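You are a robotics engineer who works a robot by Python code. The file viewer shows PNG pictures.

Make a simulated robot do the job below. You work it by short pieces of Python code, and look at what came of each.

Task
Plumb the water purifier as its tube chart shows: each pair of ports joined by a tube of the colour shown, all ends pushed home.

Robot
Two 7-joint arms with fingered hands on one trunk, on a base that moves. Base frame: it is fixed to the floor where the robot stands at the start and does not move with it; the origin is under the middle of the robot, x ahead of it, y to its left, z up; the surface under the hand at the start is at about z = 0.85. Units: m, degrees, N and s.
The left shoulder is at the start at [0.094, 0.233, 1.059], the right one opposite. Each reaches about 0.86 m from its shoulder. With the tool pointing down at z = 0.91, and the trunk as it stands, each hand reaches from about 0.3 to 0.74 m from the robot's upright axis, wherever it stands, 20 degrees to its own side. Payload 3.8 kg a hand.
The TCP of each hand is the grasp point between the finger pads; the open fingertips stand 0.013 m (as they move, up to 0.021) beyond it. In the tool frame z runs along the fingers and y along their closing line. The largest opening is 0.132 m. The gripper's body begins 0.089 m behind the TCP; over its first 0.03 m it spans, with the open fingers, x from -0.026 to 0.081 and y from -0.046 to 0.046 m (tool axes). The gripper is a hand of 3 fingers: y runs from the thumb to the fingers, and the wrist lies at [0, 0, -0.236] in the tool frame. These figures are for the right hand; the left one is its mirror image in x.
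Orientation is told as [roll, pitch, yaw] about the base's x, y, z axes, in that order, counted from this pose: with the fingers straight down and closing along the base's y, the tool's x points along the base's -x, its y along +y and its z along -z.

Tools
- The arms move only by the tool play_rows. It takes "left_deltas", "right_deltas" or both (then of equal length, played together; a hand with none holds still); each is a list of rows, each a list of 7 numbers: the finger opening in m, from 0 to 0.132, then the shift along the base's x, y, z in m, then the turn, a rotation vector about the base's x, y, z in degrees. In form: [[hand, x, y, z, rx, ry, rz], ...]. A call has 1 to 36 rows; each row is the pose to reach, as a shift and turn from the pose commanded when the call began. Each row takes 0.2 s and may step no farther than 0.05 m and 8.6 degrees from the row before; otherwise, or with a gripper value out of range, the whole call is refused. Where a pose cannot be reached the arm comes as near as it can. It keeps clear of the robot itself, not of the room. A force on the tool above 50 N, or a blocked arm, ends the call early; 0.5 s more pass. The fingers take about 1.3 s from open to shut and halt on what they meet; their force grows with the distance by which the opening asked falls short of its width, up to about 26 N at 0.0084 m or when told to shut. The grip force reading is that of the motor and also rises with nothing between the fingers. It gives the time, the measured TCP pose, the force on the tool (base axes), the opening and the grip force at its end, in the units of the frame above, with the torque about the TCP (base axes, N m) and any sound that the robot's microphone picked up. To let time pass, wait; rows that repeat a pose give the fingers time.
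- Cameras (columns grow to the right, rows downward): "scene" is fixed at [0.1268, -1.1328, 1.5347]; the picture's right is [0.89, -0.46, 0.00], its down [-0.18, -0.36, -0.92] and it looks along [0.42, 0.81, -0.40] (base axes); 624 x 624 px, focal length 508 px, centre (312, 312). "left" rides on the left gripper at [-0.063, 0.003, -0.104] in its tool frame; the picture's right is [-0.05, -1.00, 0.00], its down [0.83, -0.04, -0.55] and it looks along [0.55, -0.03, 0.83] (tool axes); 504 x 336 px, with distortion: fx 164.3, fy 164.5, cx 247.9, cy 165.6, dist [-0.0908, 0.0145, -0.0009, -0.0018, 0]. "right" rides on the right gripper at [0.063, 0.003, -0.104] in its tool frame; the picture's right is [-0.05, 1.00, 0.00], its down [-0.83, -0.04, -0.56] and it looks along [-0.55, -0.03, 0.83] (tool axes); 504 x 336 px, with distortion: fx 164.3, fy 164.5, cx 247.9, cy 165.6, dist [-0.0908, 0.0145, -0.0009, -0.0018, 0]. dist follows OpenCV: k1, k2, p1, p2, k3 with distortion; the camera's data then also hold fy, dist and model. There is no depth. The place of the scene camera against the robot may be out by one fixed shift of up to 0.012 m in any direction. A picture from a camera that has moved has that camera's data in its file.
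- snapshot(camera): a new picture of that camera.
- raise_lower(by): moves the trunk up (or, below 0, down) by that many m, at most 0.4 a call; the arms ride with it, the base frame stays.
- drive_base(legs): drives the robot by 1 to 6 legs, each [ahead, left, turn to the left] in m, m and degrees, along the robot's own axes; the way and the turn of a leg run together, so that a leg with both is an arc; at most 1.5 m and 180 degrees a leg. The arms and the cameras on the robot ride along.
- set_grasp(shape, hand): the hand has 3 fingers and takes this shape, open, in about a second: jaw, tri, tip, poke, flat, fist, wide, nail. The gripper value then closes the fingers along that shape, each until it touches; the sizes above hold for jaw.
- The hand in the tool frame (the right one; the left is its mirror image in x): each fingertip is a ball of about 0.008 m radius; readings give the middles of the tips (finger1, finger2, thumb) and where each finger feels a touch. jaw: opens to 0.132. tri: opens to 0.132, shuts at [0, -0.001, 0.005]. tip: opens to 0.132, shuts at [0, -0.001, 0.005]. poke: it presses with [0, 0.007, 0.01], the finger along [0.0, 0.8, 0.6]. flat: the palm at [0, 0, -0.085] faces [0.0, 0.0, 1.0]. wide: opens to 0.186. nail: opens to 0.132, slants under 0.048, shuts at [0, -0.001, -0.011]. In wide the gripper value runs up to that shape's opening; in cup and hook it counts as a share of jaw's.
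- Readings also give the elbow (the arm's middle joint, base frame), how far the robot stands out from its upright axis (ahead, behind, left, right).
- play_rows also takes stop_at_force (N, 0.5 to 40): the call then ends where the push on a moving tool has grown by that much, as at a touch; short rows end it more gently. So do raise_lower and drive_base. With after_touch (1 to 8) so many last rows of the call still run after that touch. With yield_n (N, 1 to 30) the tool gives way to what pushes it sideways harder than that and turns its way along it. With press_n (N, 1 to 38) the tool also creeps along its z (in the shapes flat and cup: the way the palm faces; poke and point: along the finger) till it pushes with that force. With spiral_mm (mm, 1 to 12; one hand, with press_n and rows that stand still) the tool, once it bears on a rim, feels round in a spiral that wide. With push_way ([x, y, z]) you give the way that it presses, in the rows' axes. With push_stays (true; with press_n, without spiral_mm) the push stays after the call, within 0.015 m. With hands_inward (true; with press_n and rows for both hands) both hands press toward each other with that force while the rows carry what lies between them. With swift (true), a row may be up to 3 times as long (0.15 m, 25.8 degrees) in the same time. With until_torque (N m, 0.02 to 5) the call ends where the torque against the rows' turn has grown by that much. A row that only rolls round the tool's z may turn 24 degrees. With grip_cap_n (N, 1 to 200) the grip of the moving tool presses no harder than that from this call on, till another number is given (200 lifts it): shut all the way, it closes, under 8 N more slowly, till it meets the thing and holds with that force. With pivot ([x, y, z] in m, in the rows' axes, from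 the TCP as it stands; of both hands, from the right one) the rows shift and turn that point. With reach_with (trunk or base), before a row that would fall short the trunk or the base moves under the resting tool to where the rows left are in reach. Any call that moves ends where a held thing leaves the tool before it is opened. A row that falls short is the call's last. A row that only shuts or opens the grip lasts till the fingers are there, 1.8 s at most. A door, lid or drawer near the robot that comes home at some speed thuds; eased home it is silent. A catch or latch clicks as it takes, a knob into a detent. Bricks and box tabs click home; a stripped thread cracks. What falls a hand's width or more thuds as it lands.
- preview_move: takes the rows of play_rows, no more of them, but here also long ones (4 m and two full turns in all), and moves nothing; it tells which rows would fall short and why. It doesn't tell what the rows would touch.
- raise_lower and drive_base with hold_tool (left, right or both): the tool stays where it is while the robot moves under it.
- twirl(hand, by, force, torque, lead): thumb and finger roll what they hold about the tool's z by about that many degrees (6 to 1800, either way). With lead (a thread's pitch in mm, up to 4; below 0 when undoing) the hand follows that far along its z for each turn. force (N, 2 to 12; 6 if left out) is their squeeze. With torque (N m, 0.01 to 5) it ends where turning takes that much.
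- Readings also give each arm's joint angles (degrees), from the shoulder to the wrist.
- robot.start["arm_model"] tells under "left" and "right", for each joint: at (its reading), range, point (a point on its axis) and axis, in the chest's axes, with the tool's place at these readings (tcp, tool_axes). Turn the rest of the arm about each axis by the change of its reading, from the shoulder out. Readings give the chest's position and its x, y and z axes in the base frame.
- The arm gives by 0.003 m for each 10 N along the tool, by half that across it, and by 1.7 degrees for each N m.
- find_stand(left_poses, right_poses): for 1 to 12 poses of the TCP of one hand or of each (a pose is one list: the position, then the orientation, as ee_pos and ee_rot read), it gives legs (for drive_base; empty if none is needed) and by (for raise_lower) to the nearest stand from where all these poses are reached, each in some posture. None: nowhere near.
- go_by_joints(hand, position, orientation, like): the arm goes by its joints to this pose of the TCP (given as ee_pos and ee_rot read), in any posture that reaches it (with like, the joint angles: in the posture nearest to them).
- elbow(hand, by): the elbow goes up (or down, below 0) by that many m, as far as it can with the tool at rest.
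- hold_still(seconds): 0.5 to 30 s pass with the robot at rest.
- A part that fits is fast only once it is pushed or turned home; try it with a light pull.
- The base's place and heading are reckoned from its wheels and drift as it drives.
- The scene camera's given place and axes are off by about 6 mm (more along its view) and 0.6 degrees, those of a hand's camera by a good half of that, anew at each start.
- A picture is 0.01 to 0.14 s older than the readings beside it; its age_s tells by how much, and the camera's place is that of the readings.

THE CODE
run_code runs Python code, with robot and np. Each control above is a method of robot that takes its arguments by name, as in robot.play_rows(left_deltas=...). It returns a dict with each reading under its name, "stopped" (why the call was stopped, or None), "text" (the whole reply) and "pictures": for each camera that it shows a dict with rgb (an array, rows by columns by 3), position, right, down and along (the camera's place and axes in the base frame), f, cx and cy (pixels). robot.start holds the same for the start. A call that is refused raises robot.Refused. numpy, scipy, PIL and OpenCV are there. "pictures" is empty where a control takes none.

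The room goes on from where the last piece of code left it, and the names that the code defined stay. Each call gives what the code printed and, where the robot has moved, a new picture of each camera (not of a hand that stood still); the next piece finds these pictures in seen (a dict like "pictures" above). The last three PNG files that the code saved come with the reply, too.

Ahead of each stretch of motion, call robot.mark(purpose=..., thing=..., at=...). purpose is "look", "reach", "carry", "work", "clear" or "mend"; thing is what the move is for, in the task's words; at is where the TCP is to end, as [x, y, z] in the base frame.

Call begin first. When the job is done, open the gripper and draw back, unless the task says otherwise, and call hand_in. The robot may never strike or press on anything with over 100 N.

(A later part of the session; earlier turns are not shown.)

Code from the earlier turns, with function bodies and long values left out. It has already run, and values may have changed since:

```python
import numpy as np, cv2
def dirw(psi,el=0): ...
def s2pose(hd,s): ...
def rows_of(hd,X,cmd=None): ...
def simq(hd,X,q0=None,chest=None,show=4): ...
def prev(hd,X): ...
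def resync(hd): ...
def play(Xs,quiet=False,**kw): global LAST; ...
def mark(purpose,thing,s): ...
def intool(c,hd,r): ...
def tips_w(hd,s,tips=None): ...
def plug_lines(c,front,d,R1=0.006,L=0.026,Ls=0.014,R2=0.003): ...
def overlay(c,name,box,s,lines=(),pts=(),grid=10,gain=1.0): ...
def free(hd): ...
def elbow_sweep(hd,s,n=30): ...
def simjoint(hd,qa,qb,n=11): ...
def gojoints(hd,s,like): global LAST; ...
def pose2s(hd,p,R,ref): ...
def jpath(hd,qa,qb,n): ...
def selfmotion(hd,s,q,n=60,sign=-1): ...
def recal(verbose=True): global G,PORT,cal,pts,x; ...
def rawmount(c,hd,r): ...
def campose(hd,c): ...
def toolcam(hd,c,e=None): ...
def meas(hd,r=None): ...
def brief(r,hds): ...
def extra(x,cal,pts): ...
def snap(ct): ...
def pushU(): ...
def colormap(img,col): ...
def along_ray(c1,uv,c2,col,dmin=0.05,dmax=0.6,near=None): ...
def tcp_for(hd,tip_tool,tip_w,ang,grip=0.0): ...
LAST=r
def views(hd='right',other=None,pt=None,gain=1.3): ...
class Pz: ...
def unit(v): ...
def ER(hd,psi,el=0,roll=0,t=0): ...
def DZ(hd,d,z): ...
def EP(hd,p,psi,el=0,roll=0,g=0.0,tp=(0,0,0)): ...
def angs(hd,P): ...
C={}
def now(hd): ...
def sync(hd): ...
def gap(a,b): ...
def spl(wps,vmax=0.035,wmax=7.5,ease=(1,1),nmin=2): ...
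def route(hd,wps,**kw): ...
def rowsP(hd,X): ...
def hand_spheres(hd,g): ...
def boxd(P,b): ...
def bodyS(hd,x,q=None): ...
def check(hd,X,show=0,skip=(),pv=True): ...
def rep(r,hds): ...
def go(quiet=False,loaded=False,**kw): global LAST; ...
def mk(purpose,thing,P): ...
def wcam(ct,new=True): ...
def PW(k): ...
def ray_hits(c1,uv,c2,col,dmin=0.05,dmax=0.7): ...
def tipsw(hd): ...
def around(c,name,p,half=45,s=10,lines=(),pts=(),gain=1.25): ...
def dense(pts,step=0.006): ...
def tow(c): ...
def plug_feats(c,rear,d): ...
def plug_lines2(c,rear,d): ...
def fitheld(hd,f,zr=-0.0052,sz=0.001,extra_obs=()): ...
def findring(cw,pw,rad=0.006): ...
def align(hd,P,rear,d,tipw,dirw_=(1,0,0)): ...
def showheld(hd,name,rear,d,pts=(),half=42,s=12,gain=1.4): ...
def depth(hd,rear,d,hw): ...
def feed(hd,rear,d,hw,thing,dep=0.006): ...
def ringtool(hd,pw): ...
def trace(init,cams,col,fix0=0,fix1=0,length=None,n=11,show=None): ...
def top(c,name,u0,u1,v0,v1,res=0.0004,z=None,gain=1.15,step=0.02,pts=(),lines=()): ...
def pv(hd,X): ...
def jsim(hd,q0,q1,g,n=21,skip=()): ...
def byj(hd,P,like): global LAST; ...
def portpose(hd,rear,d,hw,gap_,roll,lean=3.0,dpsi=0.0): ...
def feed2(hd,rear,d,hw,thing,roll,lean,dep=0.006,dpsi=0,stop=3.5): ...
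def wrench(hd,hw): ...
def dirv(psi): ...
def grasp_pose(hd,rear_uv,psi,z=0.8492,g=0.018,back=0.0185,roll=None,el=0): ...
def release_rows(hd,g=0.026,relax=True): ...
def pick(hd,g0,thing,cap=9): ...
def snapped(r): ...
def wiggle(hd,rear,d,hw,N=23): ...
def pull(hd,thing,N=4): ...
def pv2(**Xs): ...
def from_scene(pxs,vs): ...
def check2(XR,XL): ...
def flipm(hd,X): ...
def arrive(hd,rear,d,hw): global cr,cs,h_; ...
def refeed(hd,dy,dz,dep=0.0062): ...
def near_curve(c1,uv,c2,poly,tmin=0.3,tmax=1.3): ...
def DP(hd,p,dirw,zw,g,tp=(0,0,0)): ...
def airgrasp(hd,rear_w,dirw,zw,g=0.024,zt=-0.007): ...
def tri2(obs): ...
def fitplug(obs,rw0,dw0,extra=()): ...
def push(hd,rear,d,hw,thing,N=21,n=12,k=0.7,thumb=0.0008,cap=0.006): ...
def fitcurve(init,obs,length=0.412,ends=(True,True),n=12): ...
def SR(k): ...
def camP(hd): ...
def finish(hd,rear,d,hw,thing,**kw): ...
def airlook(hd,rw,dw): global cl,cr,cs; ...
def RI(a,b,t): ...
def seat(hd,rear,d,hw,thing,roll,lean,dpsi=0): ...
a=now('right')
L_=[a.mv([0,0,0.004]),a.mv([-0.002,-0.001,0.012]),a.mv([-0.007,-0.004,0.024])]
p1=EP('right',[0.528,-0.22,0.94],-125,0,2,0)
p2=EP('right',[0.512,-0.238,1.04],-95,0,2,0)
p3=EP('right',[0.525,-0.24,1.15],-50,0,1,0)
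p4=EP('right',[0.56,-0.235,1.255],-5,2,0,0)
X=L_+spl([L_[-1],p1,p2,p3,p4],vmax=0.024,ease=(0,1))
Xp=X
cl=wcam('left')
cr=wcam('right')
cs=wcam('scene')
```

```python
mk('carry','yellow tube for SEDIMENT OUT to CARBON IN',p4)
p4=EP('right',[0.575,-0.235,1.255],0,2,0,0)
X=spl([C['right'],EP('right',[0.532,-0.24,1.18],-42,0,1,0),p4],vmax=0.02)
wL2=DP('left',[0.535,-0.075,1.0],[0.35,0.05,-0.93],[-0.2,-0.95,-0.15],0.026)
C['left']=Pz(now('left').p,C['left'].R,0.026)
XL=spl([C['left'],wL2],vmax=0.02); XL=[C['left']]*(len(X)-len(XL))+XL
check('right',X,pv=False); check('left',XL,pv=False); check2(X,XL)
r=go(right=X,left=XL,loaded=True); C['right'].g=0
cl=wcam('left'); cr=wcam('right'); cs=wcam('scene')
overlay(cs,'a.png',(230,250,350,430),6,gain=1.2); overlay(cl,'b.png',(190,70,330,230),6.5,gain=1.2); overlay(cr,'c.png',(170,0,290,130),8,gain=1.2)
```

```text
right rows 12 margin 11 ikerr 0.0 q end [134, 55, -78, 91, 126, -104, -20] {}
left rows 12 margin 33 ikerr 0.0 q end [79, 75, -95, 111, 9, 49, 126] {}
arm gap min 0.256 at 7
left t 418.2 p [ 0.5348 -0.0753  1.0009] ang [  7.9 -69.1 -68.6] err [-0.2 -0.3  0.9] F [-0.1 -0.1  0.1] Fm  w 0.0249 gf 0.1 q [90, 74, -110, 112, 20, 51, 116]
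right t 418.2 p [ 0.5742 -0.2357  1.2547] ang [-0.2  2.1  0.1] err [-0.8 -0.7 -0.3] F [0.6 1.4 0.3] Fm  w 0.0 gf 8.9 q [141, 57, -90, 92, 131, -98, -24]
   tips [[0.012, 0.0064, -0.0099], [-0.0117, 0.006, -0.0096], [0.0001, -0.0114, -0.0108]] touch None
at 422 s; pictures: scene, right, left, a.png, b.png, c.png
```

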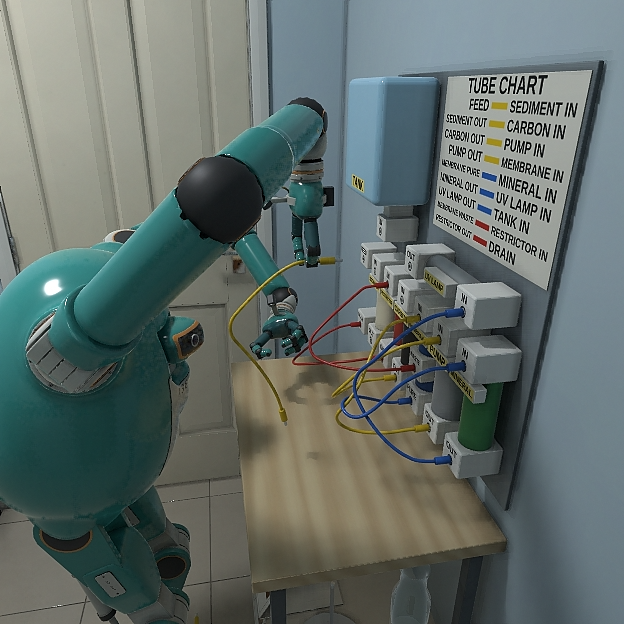

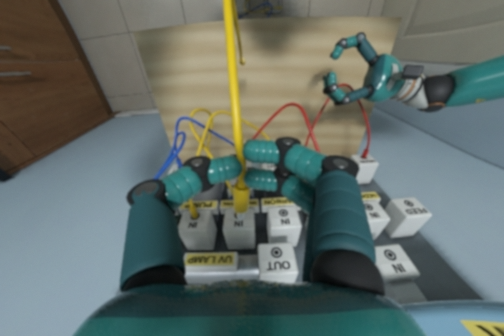

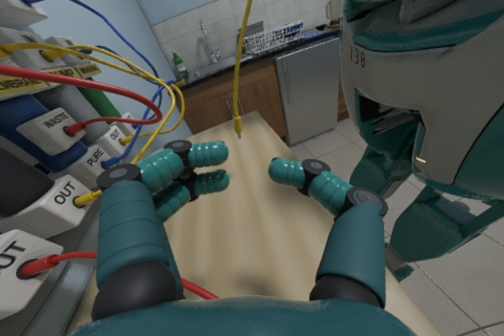

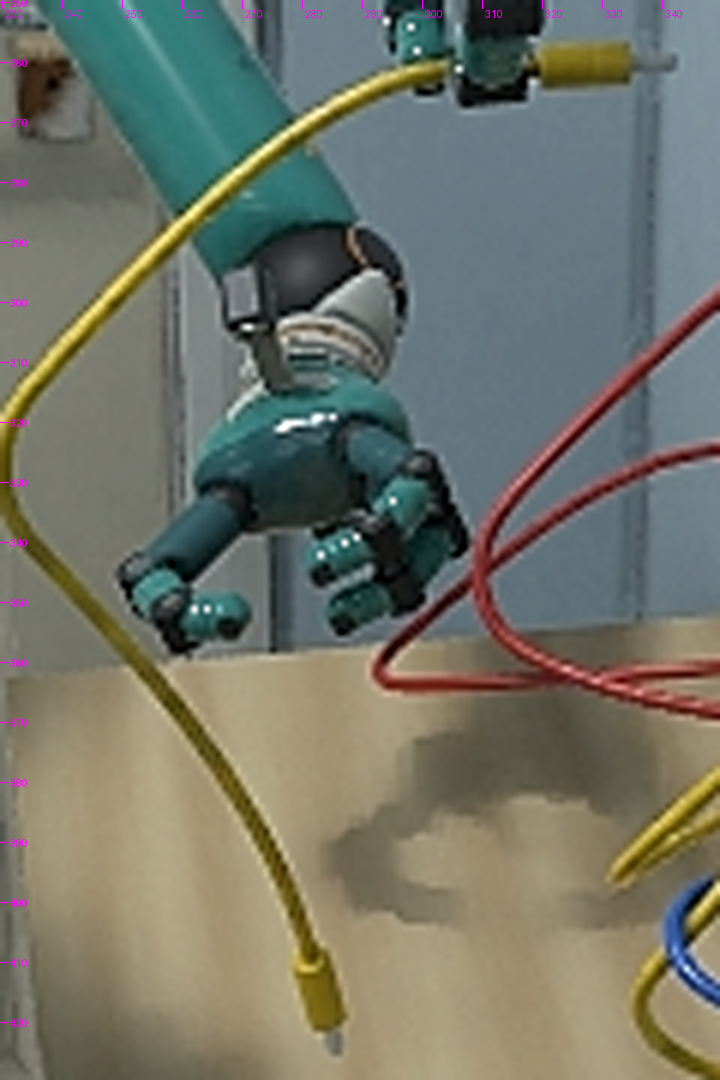

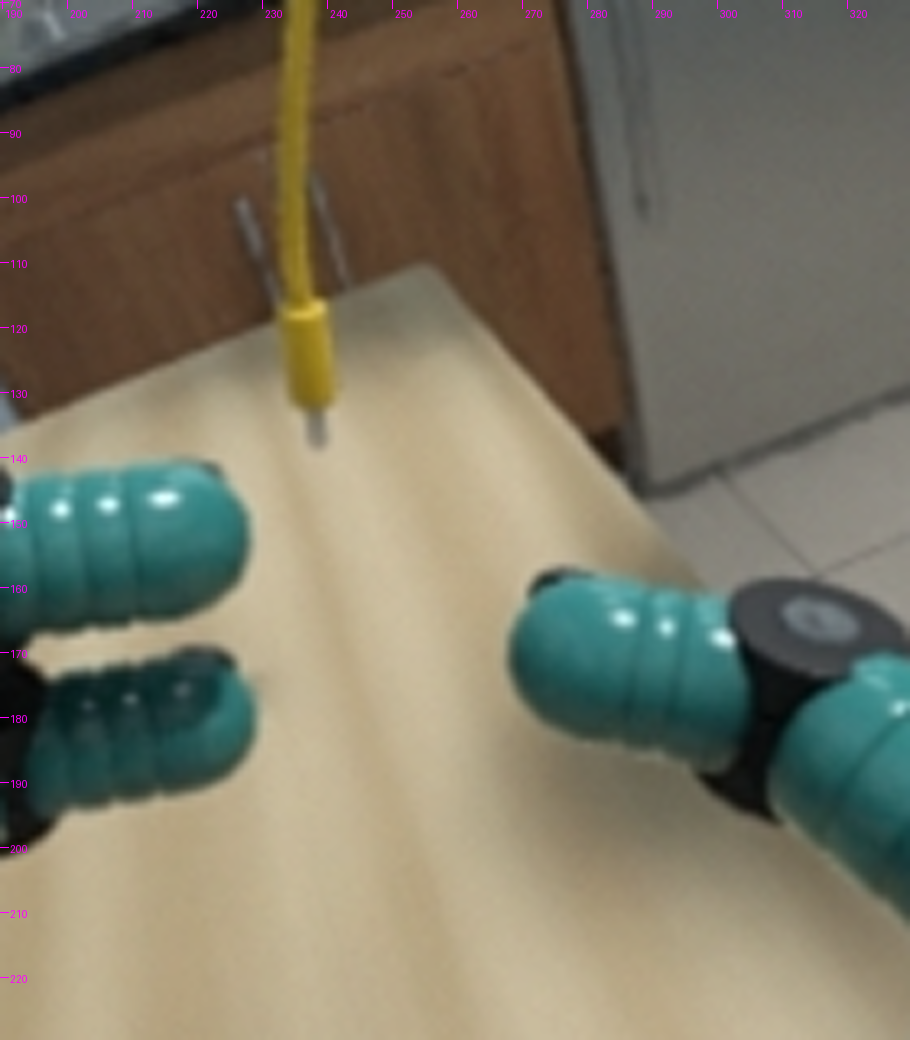

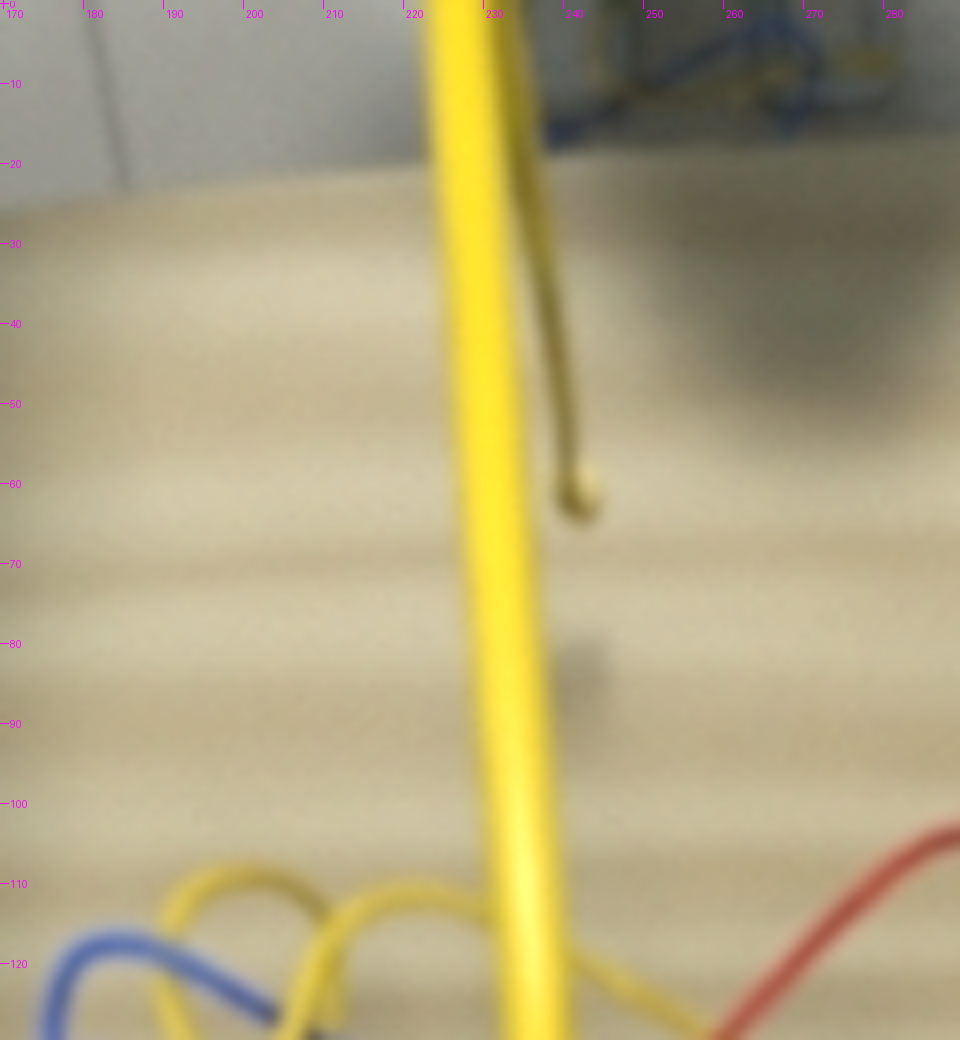

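```python
cl=wcam('left'); cr=wcam('right'); cs=wcam('scene')
rw0=tri2([(cs,(281.6,409.5)),(cl,(236.3,117))])[0]; print(rw0)
rw,dw=fitplug([(cs,[(281.9,410.4),(284.5,421),(285.6,425)],0.6),(cl,[(236.4,118.2),(237.6,132.3),(238.4,138.6)],0.5)],rw0,unit([0.2,0,-0.95]))
around(cs,'a.png',rw,(25,25),16,plug_lines2(cs,rw,dw),[],1.2); around(cl,'b.png',rw,(30,30),14,plug_lines2(cl,rw,dw),[],1.2); around(cr,'c.png',rw,(20,20),16,plug_lines2(cr,rw,dw),[],1.2)
```

```text
[ 0.5221 -0.2441  0.9651]
plug rear [ 0.5221 -0.2426  0.9662] dir [ 0.22 -0.   -0.98] sd [0.7 1.  0.5 1.8 2. ] res [ 0.3 -0.2  1.1 -0.6  1.5  0.5  0.1 -0.3  1.1 -0.3  1.  -0.1  0.   0.1  0.1  0.  -0. ]
at 427 s; pictures: a.png, b.png, c.png
```

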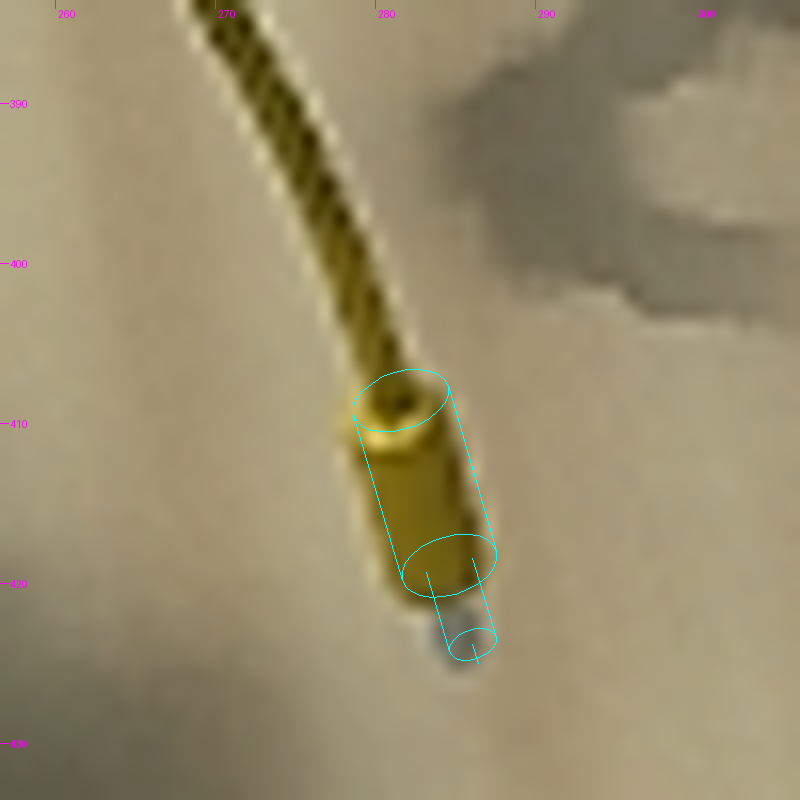

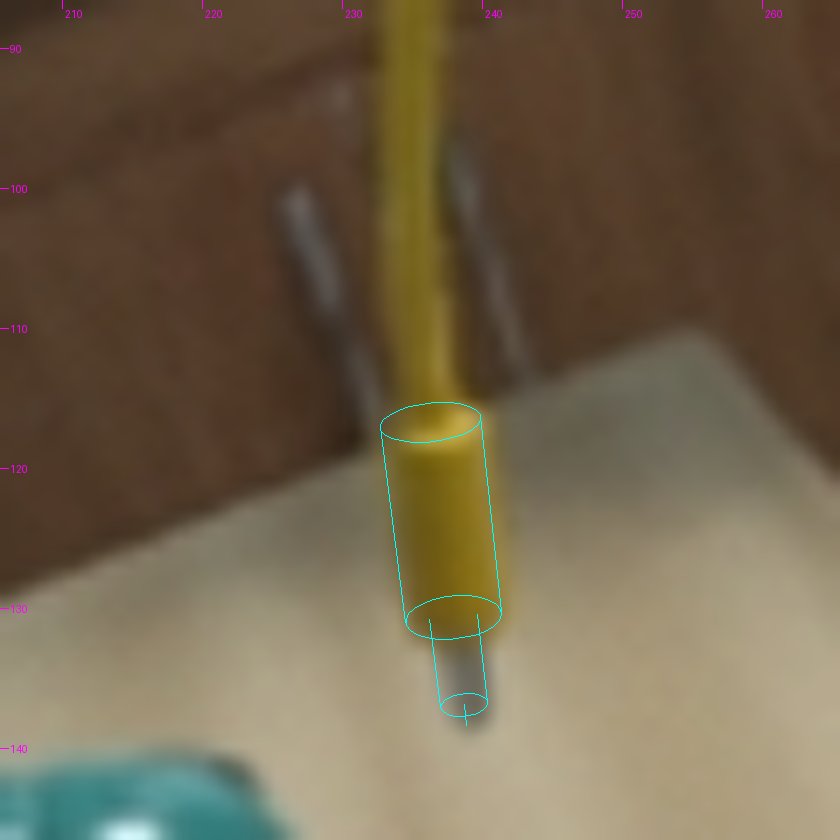

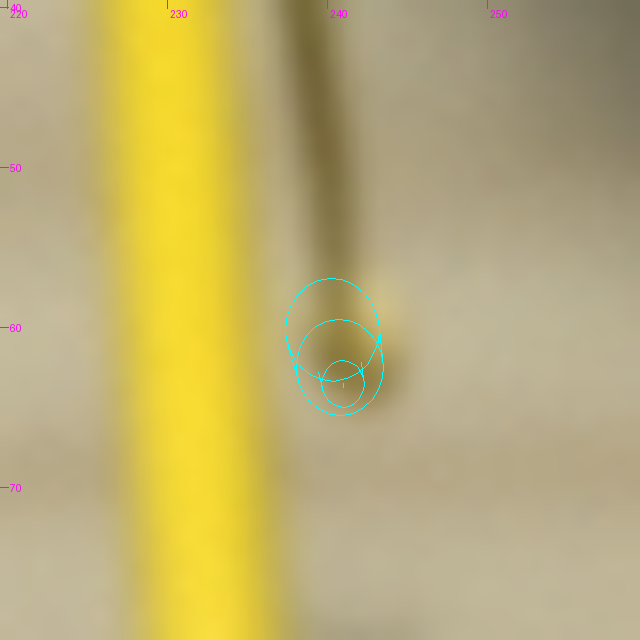

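```python
rw=np.array([0.5215,-0.2408,0.9655]); dw=unit([0.22,0.02,-0.975])
ga=airgrasp('left',rw,unit(dw+[0.06,0,0]),[-0.2,-0.965,-0.12])
pre=ga.mv(-ga.R[:,2]*0.05); C['left']=Pz(now('left').p,C['left'].R,0.026)
X=spl([C['left'],pre,ga],vmax=0.022)
check('left',X,pv=False); check2([C['right']],X)
mk('reach','hanging end of the yellow tube',ga)
r=go(left=X,loaded=True)
airlook('left',rw,dw); around(cs,'a.png',rw,(30,30),14,plug_lines2(cs,rw,dw),tipsw('left'),1.2)
```

```text
left rows 10 margin 32 ikerr 0.0 q end [83, 49, -97, 110, 29, 28, 113] {'R1': (0.016, 6, 15)}
arm gap min 0.202 at 9
left t 432.4 p [ 0.5149 -0.2478  0.9794] ang [  4.3 -73.8 -72.7] err [-0.   0.2 -3.3] F [ 0.4 -0.2 -0.7] Fm  w 0.0254 gf 0.1 q [84, 49, -98, 110, 31, 29, 111]
at 439 s; pictures: scene, left, b.png, c.png, a.png
```

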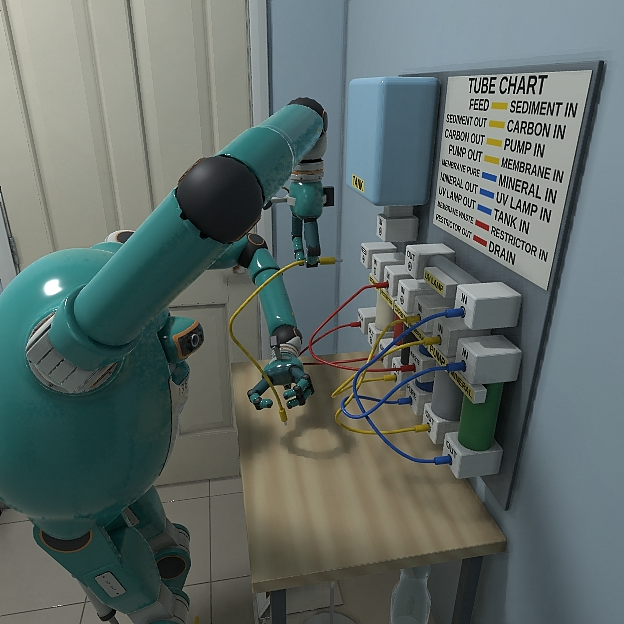

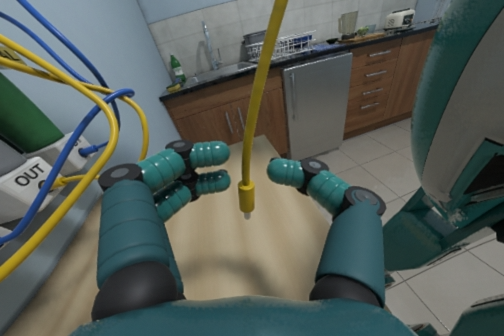

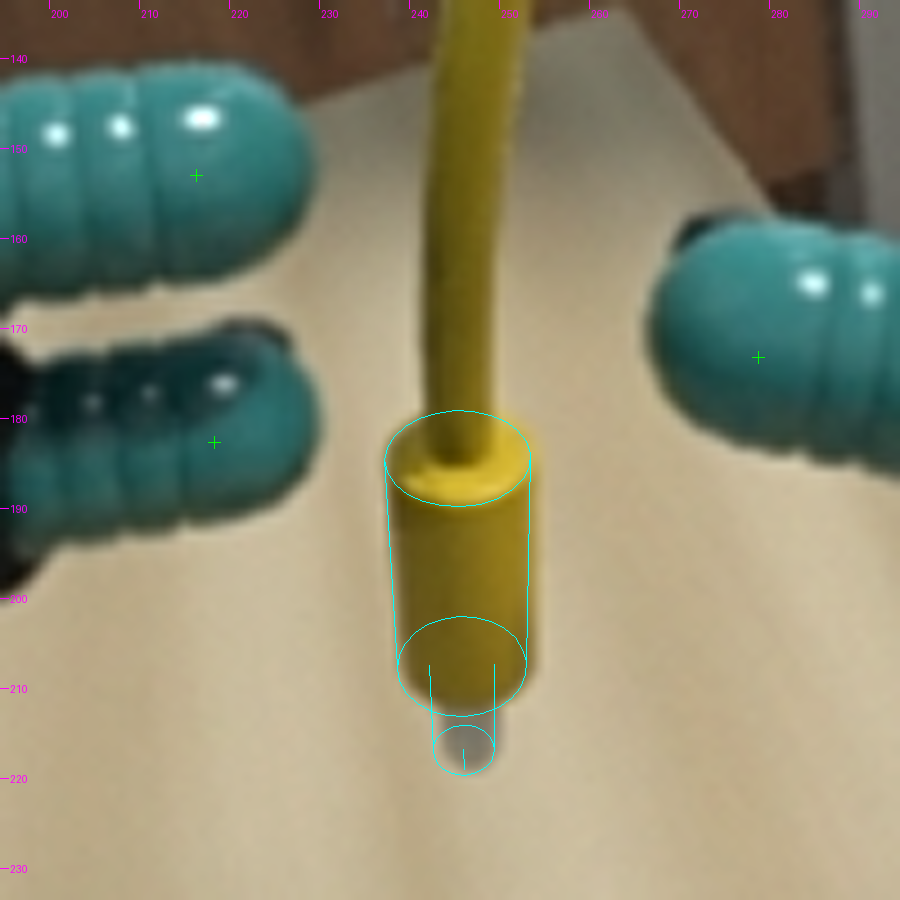

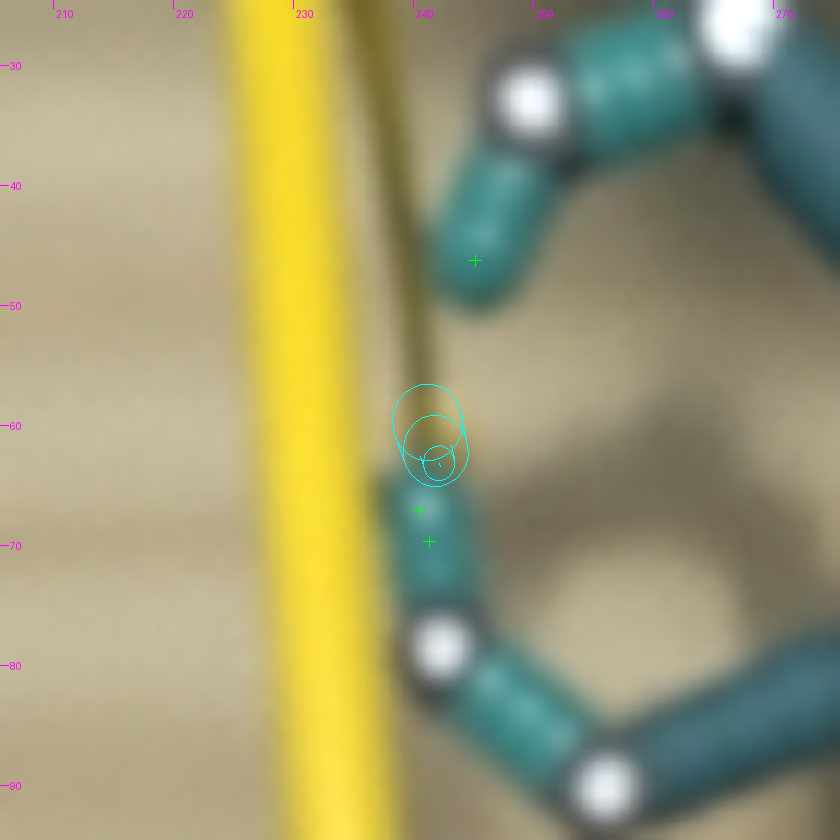

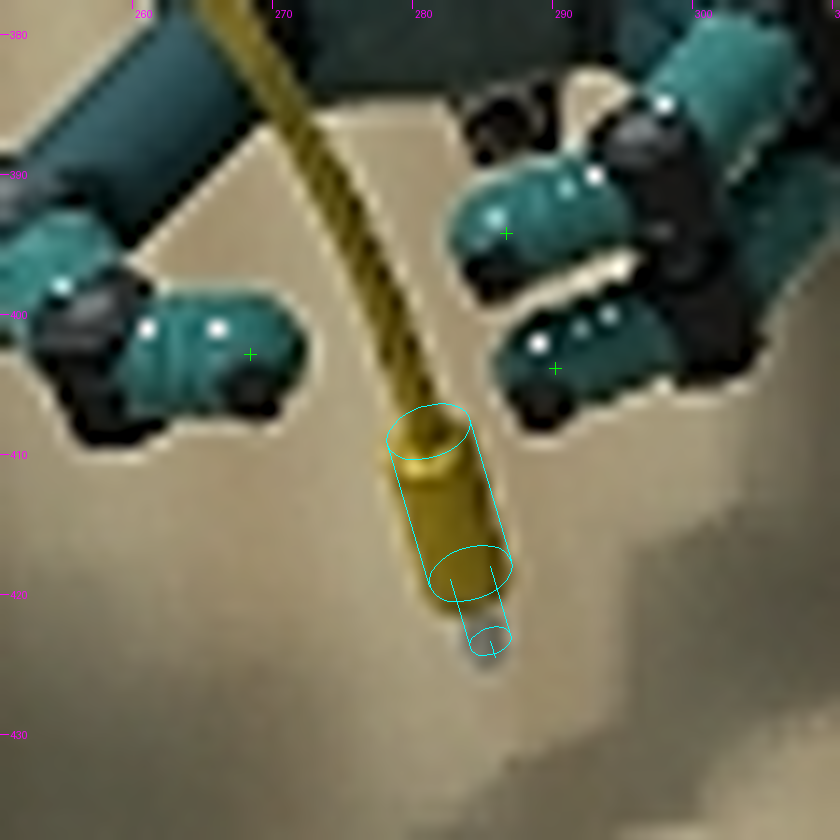

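```python
P=now('left'); print((P.tool(rw)*1000).round(1))
rt=P.tool(rw+[0,0,-0.0004]); want=np.array([0.0183,-0.001,-0.0072]); sh=P.R@(rt-want); print((sh*1000).round(1))
a=C['left']; b=a.mv(sh)
mk('reach','hanging end of the yellow tube',P.mv(sh))
r=go(left=[b.mv([0,0,0],g=0.02),b.mv([0,0,0],g=0.012),b.mv([0,0,0],g=0),b.mv([0,0,0],g=0)],grip_cap_n=9,loaded=True); C['left'].g=0
cl=wcam('left'); cr=wcam('right'); overlay(cl,'a.png',(215,145,295,235),10,gain=1.3); overlay(cr,'b.png',(205,145,285,235),10,gain=1.3)
```

```text
[15.3  0.9 -6.9]
[ 0.9 -0.8  2.9]
left t 444.8 p [ 0.5159 -0.2499  0.984 ] ang [  3.9 -73.8 -73. ] err [ 0.1 -1.2 -1.6] F [-0.3 -0.6  0. ] Fm [ 0.1 -0.3  0.2] w 0.0 gf 8.7 q [84, 49, -98, 110, 32, 29, 112]
   tips [[-0.0117, 0.0044, -0.0099], [0.0123, 0.0036, -0.0094], [-0.0007, -0.0132, -0.0109]] touch None
at 447 s; pictures: scene, left, a.png, b.png
```

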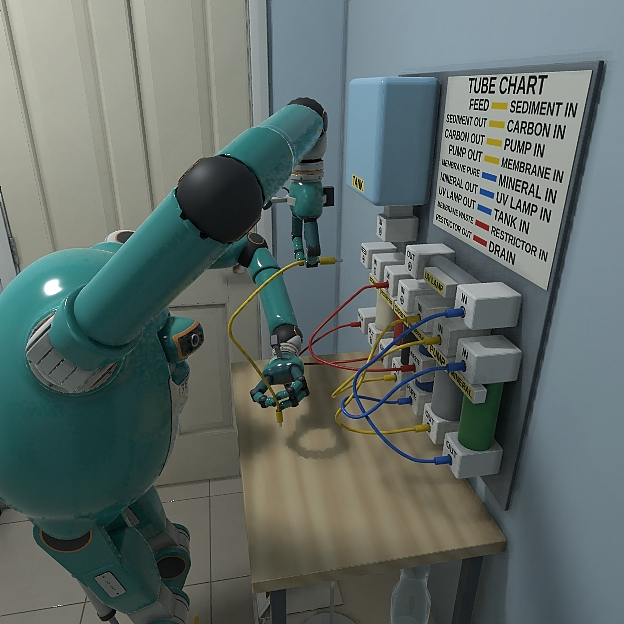

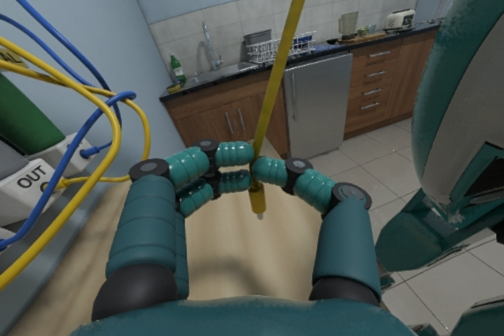

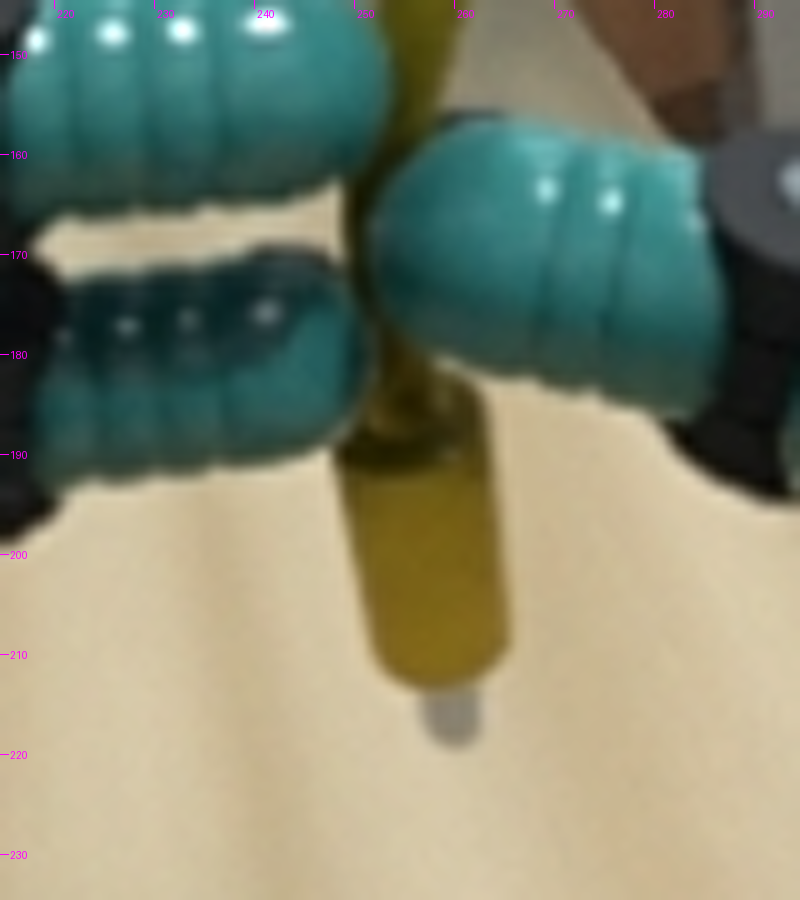

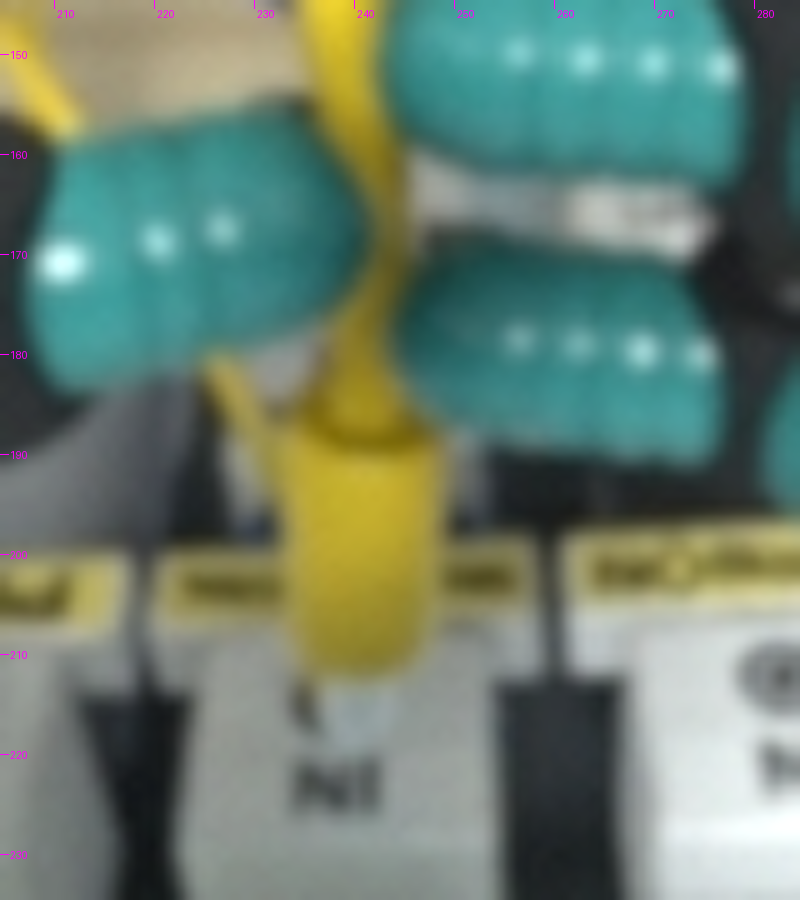

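```python
rearL,dL=fitheld('left',[(256,191.7),(259,213.5),(260,219.3)],zr=-0.006)
rear,d=fitheld('right',[(241,189.8),(240.3,212.7),(240,219.8)],zr=-0.0062)
hwR=PW('car_in'); hwL=PW('sed_out')
peR=portpose('right',rear,d,hwR,0.02,8,4); pfR=portpose('right',rear,d,hwR,-0.0154,8,4)
peL=portpose('left',rearL,dL,hwL,0.02,-20,4); pfL=portpose('left',rearL,dL,hwL,-0.0154,-20,4)
a=C['left']; a.g=0; b=C['right']; b.g=0
XL=spl([a,Pz([0.515,-0.12,1.0],RI(a,peL,0.15),0),Pz([0.565,-0.01,1.02],RI(a,peL,0.55),0),Pz([0.655,0.003,0.988],RI(a,peL,0.93),0),peL],vmax=0.025)
XR=spl([b,Pz([0.635,-0.195,1.205],RI(b,peR,0.55),0),peR.mv([-0.02,-0.002,0.006]),peR],vmax=0.018)
print(len(XL),len(XR)); XR=[b]*(len(XL)-len(XR))+XR
check('left',XL+[pfL],pv=False); check('right',XR+[pfR],pv=False); check2(XR+[pfR],XL+[pfL]); print(pv2(right=XR,left=XL)[:30])
print(max(np.linalg.norm(x.p-y.p) for x,y in zip(XL,XR)))
```

```text
held: rear [17.4 -6.6 -6.1] yaw,pitch [-10.4   3.3] tip [ 57.6 -14.   -3.7] res [-0.   0.2  0.1 -0.6 -0.1  0.4 -0.1  0.3]
held: rear [-20.2  -4.1  -6.2] yaw,pitch [-5.7 -0.7] tip [-60.9  -8.1  -6.7] res [ 0.   0.1 -0.1 -0.3  0.1  0.2 -0.  -0.1]
20 13
left rows 21 margin 29 ikerr 0.0 q end [101, 60, -93, 86, -63, 60, 119] {'unit': (0.005, 20, 39), 'R1': (0.018, 2, 15), 'R2': (0.027, 20, 24)}
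right rows 21 margin 12 ikerr 0.0 q end [117, 38, -78, 65, 110, -91, -41] {'unit': (0.025, 20, 9), 'uv': (0.007, 20, 39)}
arm gap min 0.144 at 18
every row is in reach
left fin
0.29470844942259083
at 451 s; pictures: scene
```

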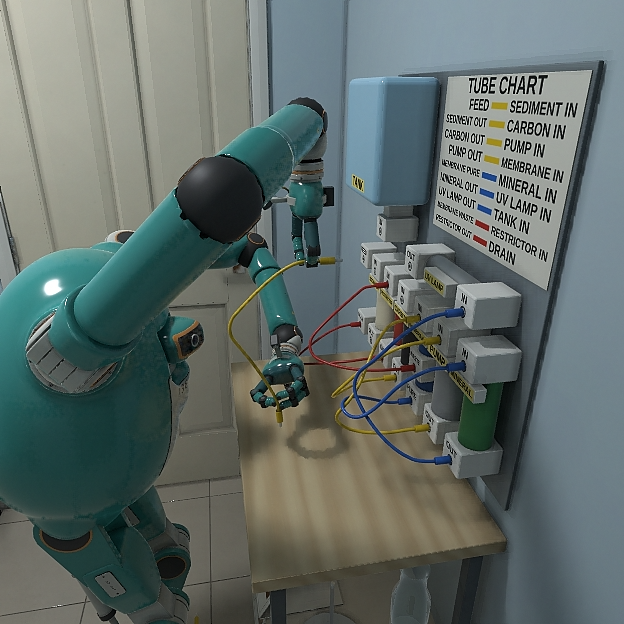

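```python
mk('carry','yellow tube to CARBON IN and SEDIMENT OUT',peR)
r=go(right=XR,left=XL,loaded=True); C['left'].g=0; C['right'].g=0
h_=arrive('right',rear,d,hwR); overlay(wcam('right'),'c.png',(218,172,264,242),13,gain=1.4)
```

```text
left t 456.2 p [0.6988 0.0011 0.9617] ang [ -8.5   7.  -19.1] err [-0.7 -1.3 -0.5] F [-0.5  0.5 -0.2] Fm  w 0.0 gf 8.9 q [124, 58, -127, 95, -41, 42, 110]
   tips [[-0.0117, 0.0044, -0.0099], [0.0115, 0.0038, -0.0102], [0.0002, -0.0109, -0.011]] touch None
right t 456.2 p [ 0.696  -0.171   1.1374] ang [4.7 4.8 8. ] err [-1.7 -1.8 -0.9] F [-0.6  0.6  0. ] Fm  w 0.0 gf 9.0 q [126, 44, -92, 77, 122, -81, -38]
   tips [[0.012, 0.0064, -0.0099], [-0.0117, 0.006, -0.0096], [0.0001, -0.0114, -0.0108]] touch None
ring [ 0.  -0.4 -1.2] 0.38
at 463 s; pictures: scene, right, left, a.png, b.png, c.png
```

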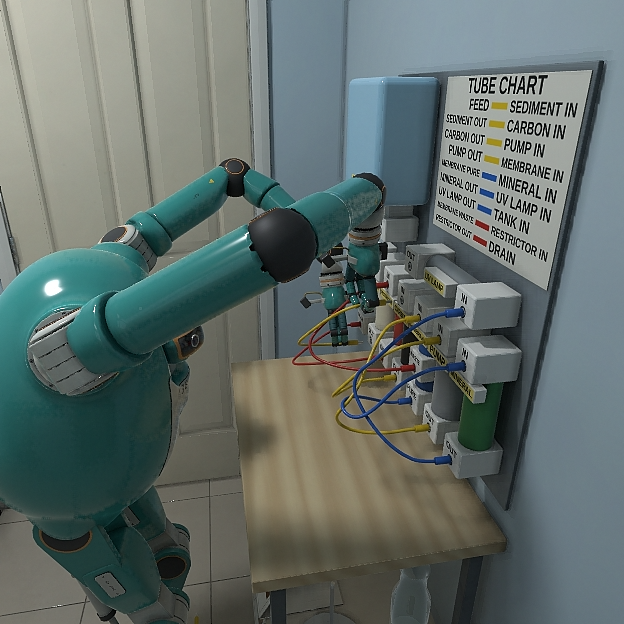

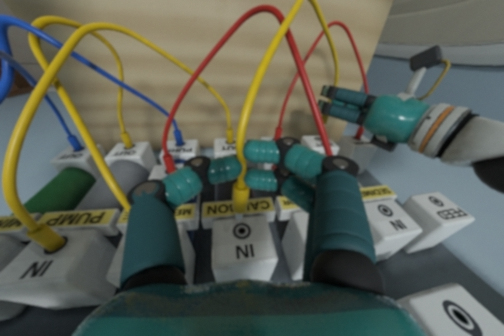

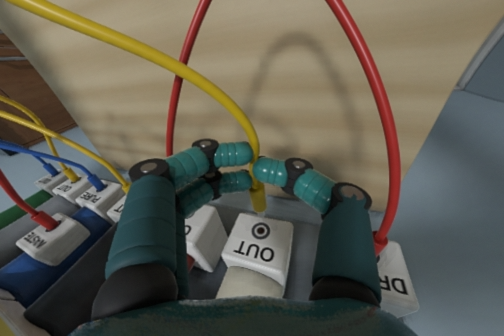

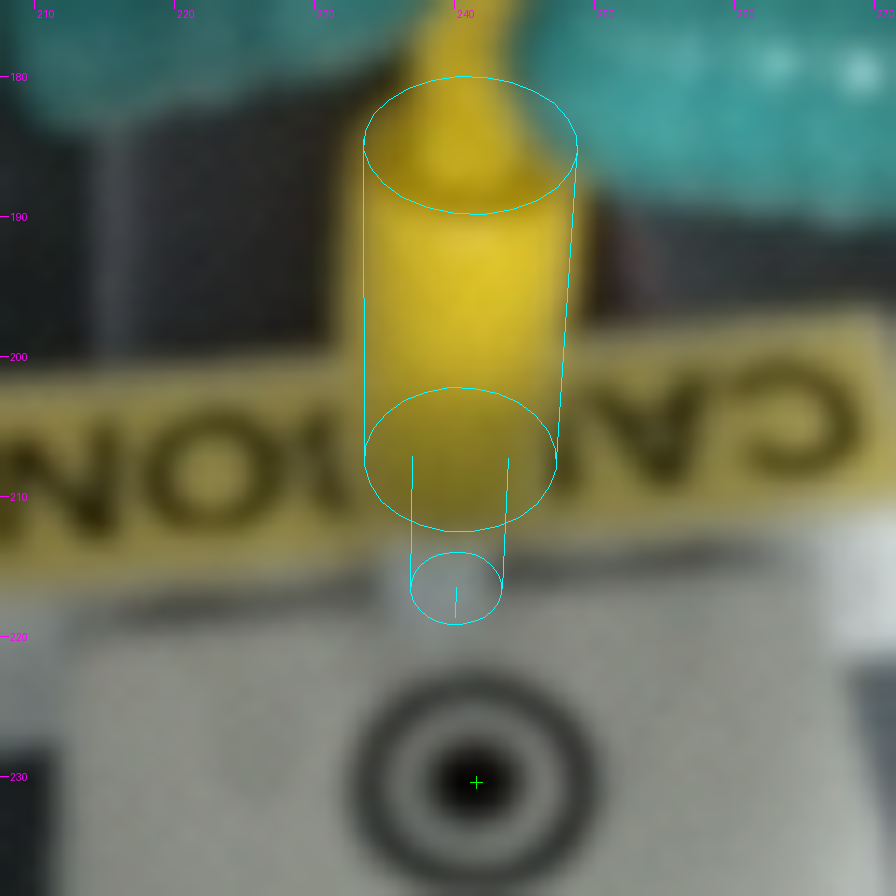

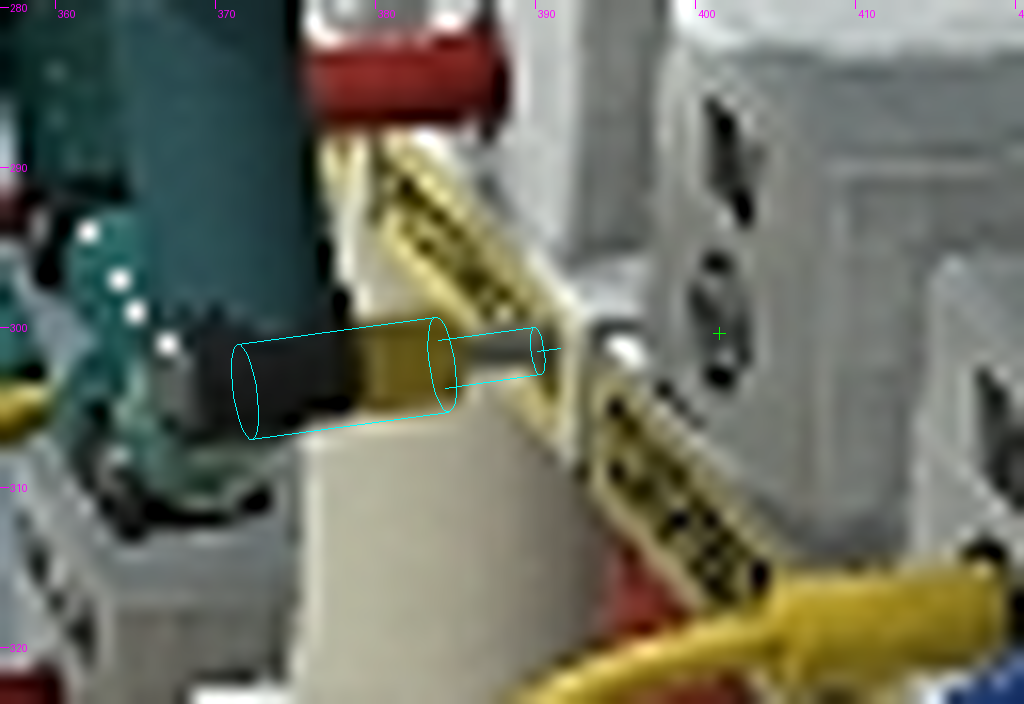

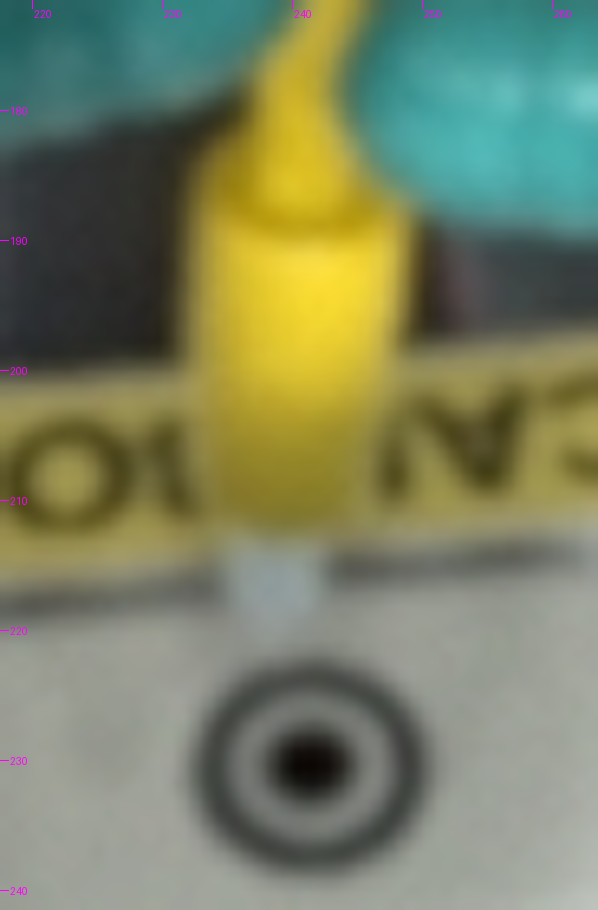

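```python
rear,d=fitheld('right',[(240.4,189.8),(239.0,212.9),(238.5,220.2)],zr=-0.0062,extra_obs=[(cs,0.0409,(391.6,301.3),0.6)])
ok=seat('right',rear,d,h_,'yellow tube at CARBON IN',8,4)
```

```text
held: rear [-20.   -4.4  -6.4] yaw,pitch [-7.  -1.3] tip [-60.6  -9.4  -7.3] res [ 0.   0.  -0.  -0.2  0.1  0.2 -0.2 -0.1  0.2  0.1]
tip-hole [-21.9  -3.3   0.8]
right t 465.4 p [ 0.7234 -0.1689  1.1384] ang [6.6 4.6 7.5] err [-0.3  0.8  1.9] F [-2.4 -0.8 -0.4] Fm  w 0.0 gf 9.1 q [124, 40, -91, 68, 121, -84, -44]
   tips [[0.012, 0.0064, -0.0099], [-0.0117, 0.006, -0.0096], [0.0001, -0.0114, -0.0108]] touch None
depth [5.8 0.9 1.7]
side shift [ 0.  -1.1  2.4]
right t 471.1 p [ 0.7367 -0.1683  1.1404] ang [7.  4.7 7.4] err [12.9  2.4  1.6] F [-18.7  -1.   -0.2] Fm [-15.   -0.7  -0.6] w 0.0 gf 9.2 q [124, 37, -90, 62, 120, -86, -48]
   tips [[0.012, 0.0064, -0.0099], [-0.0117, 0.006, -0.0096], [-0.0003, -0.0109, -0.0115]] touch [None, [-0.0164, 0.0022, -0.01], None]
  >> heard: snap
depth [19.   2.   3.8]
F [-15.   -0.7  -0.6] M at hole [-0.004 -0.114  0.013]
right t 475.5 p [ 0.7316 -0.1712  1.1392] ang [6.7 5.  7.4] err [-1.  -3.  -1.2] F [ 5.3  1.1 -0.6] Fm [ 3.4  0.5 -0.5] w 0.0 gf 9.1 q [124, 39, -90, 66, 120, -85, -45]
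   tips [[0.012, 0.0064, -0.0099], [-0.0117, 0.006, -0.0096], [0.0001, -0.0112, -0.0116]] touch None
pull moved mm -5.1
SNAP True
at 479 s; pictures: scene, right, a.png, b.png
```

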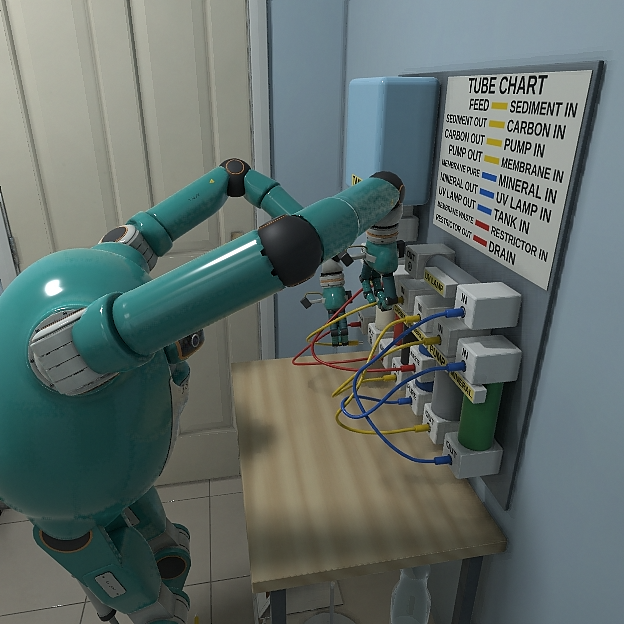

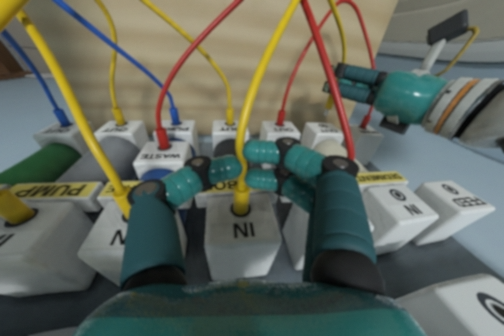

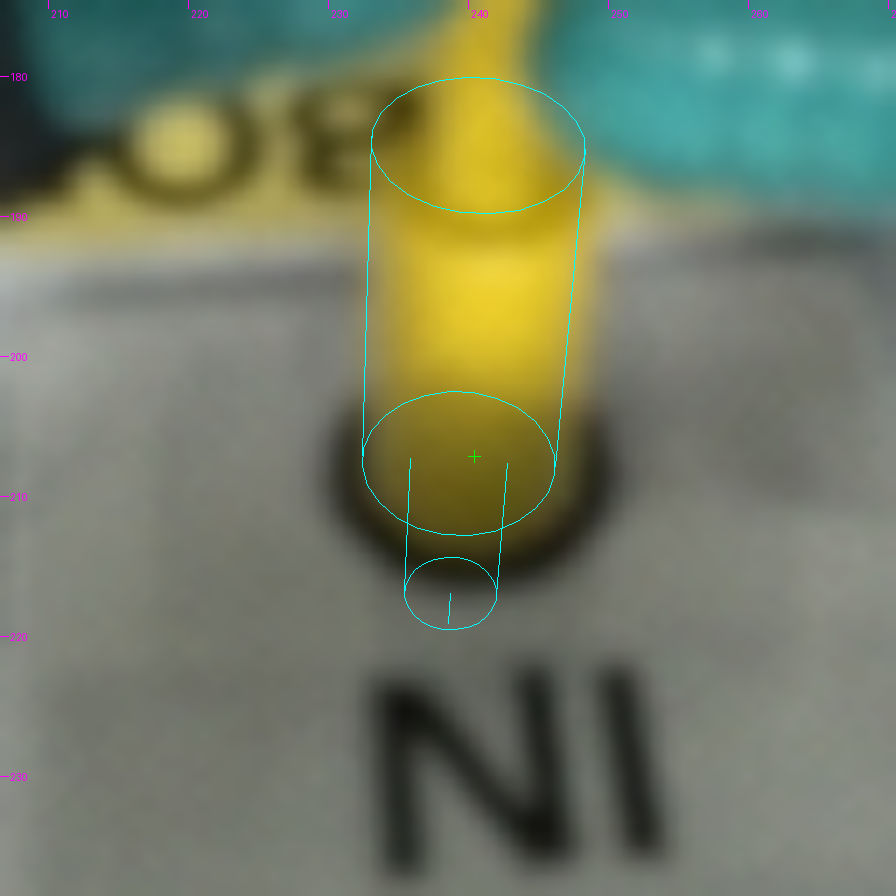

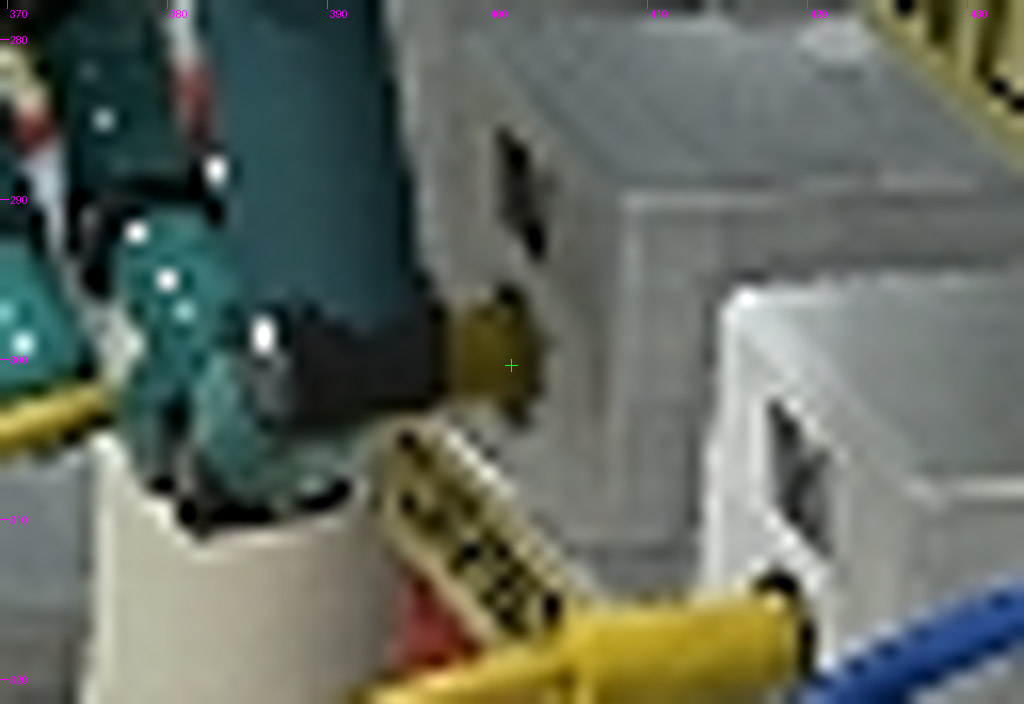

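```python
h_=arrive('left',rearL,dL,hwL); cl=wcam('left'); overlay(cl,'c.png',(236,174,282,244),13,gain=1.4)
```

```text
ring [ 0.  -1.  -1.8] 0.59
at 486 s; pictures: a.png, b.png, c.png
```

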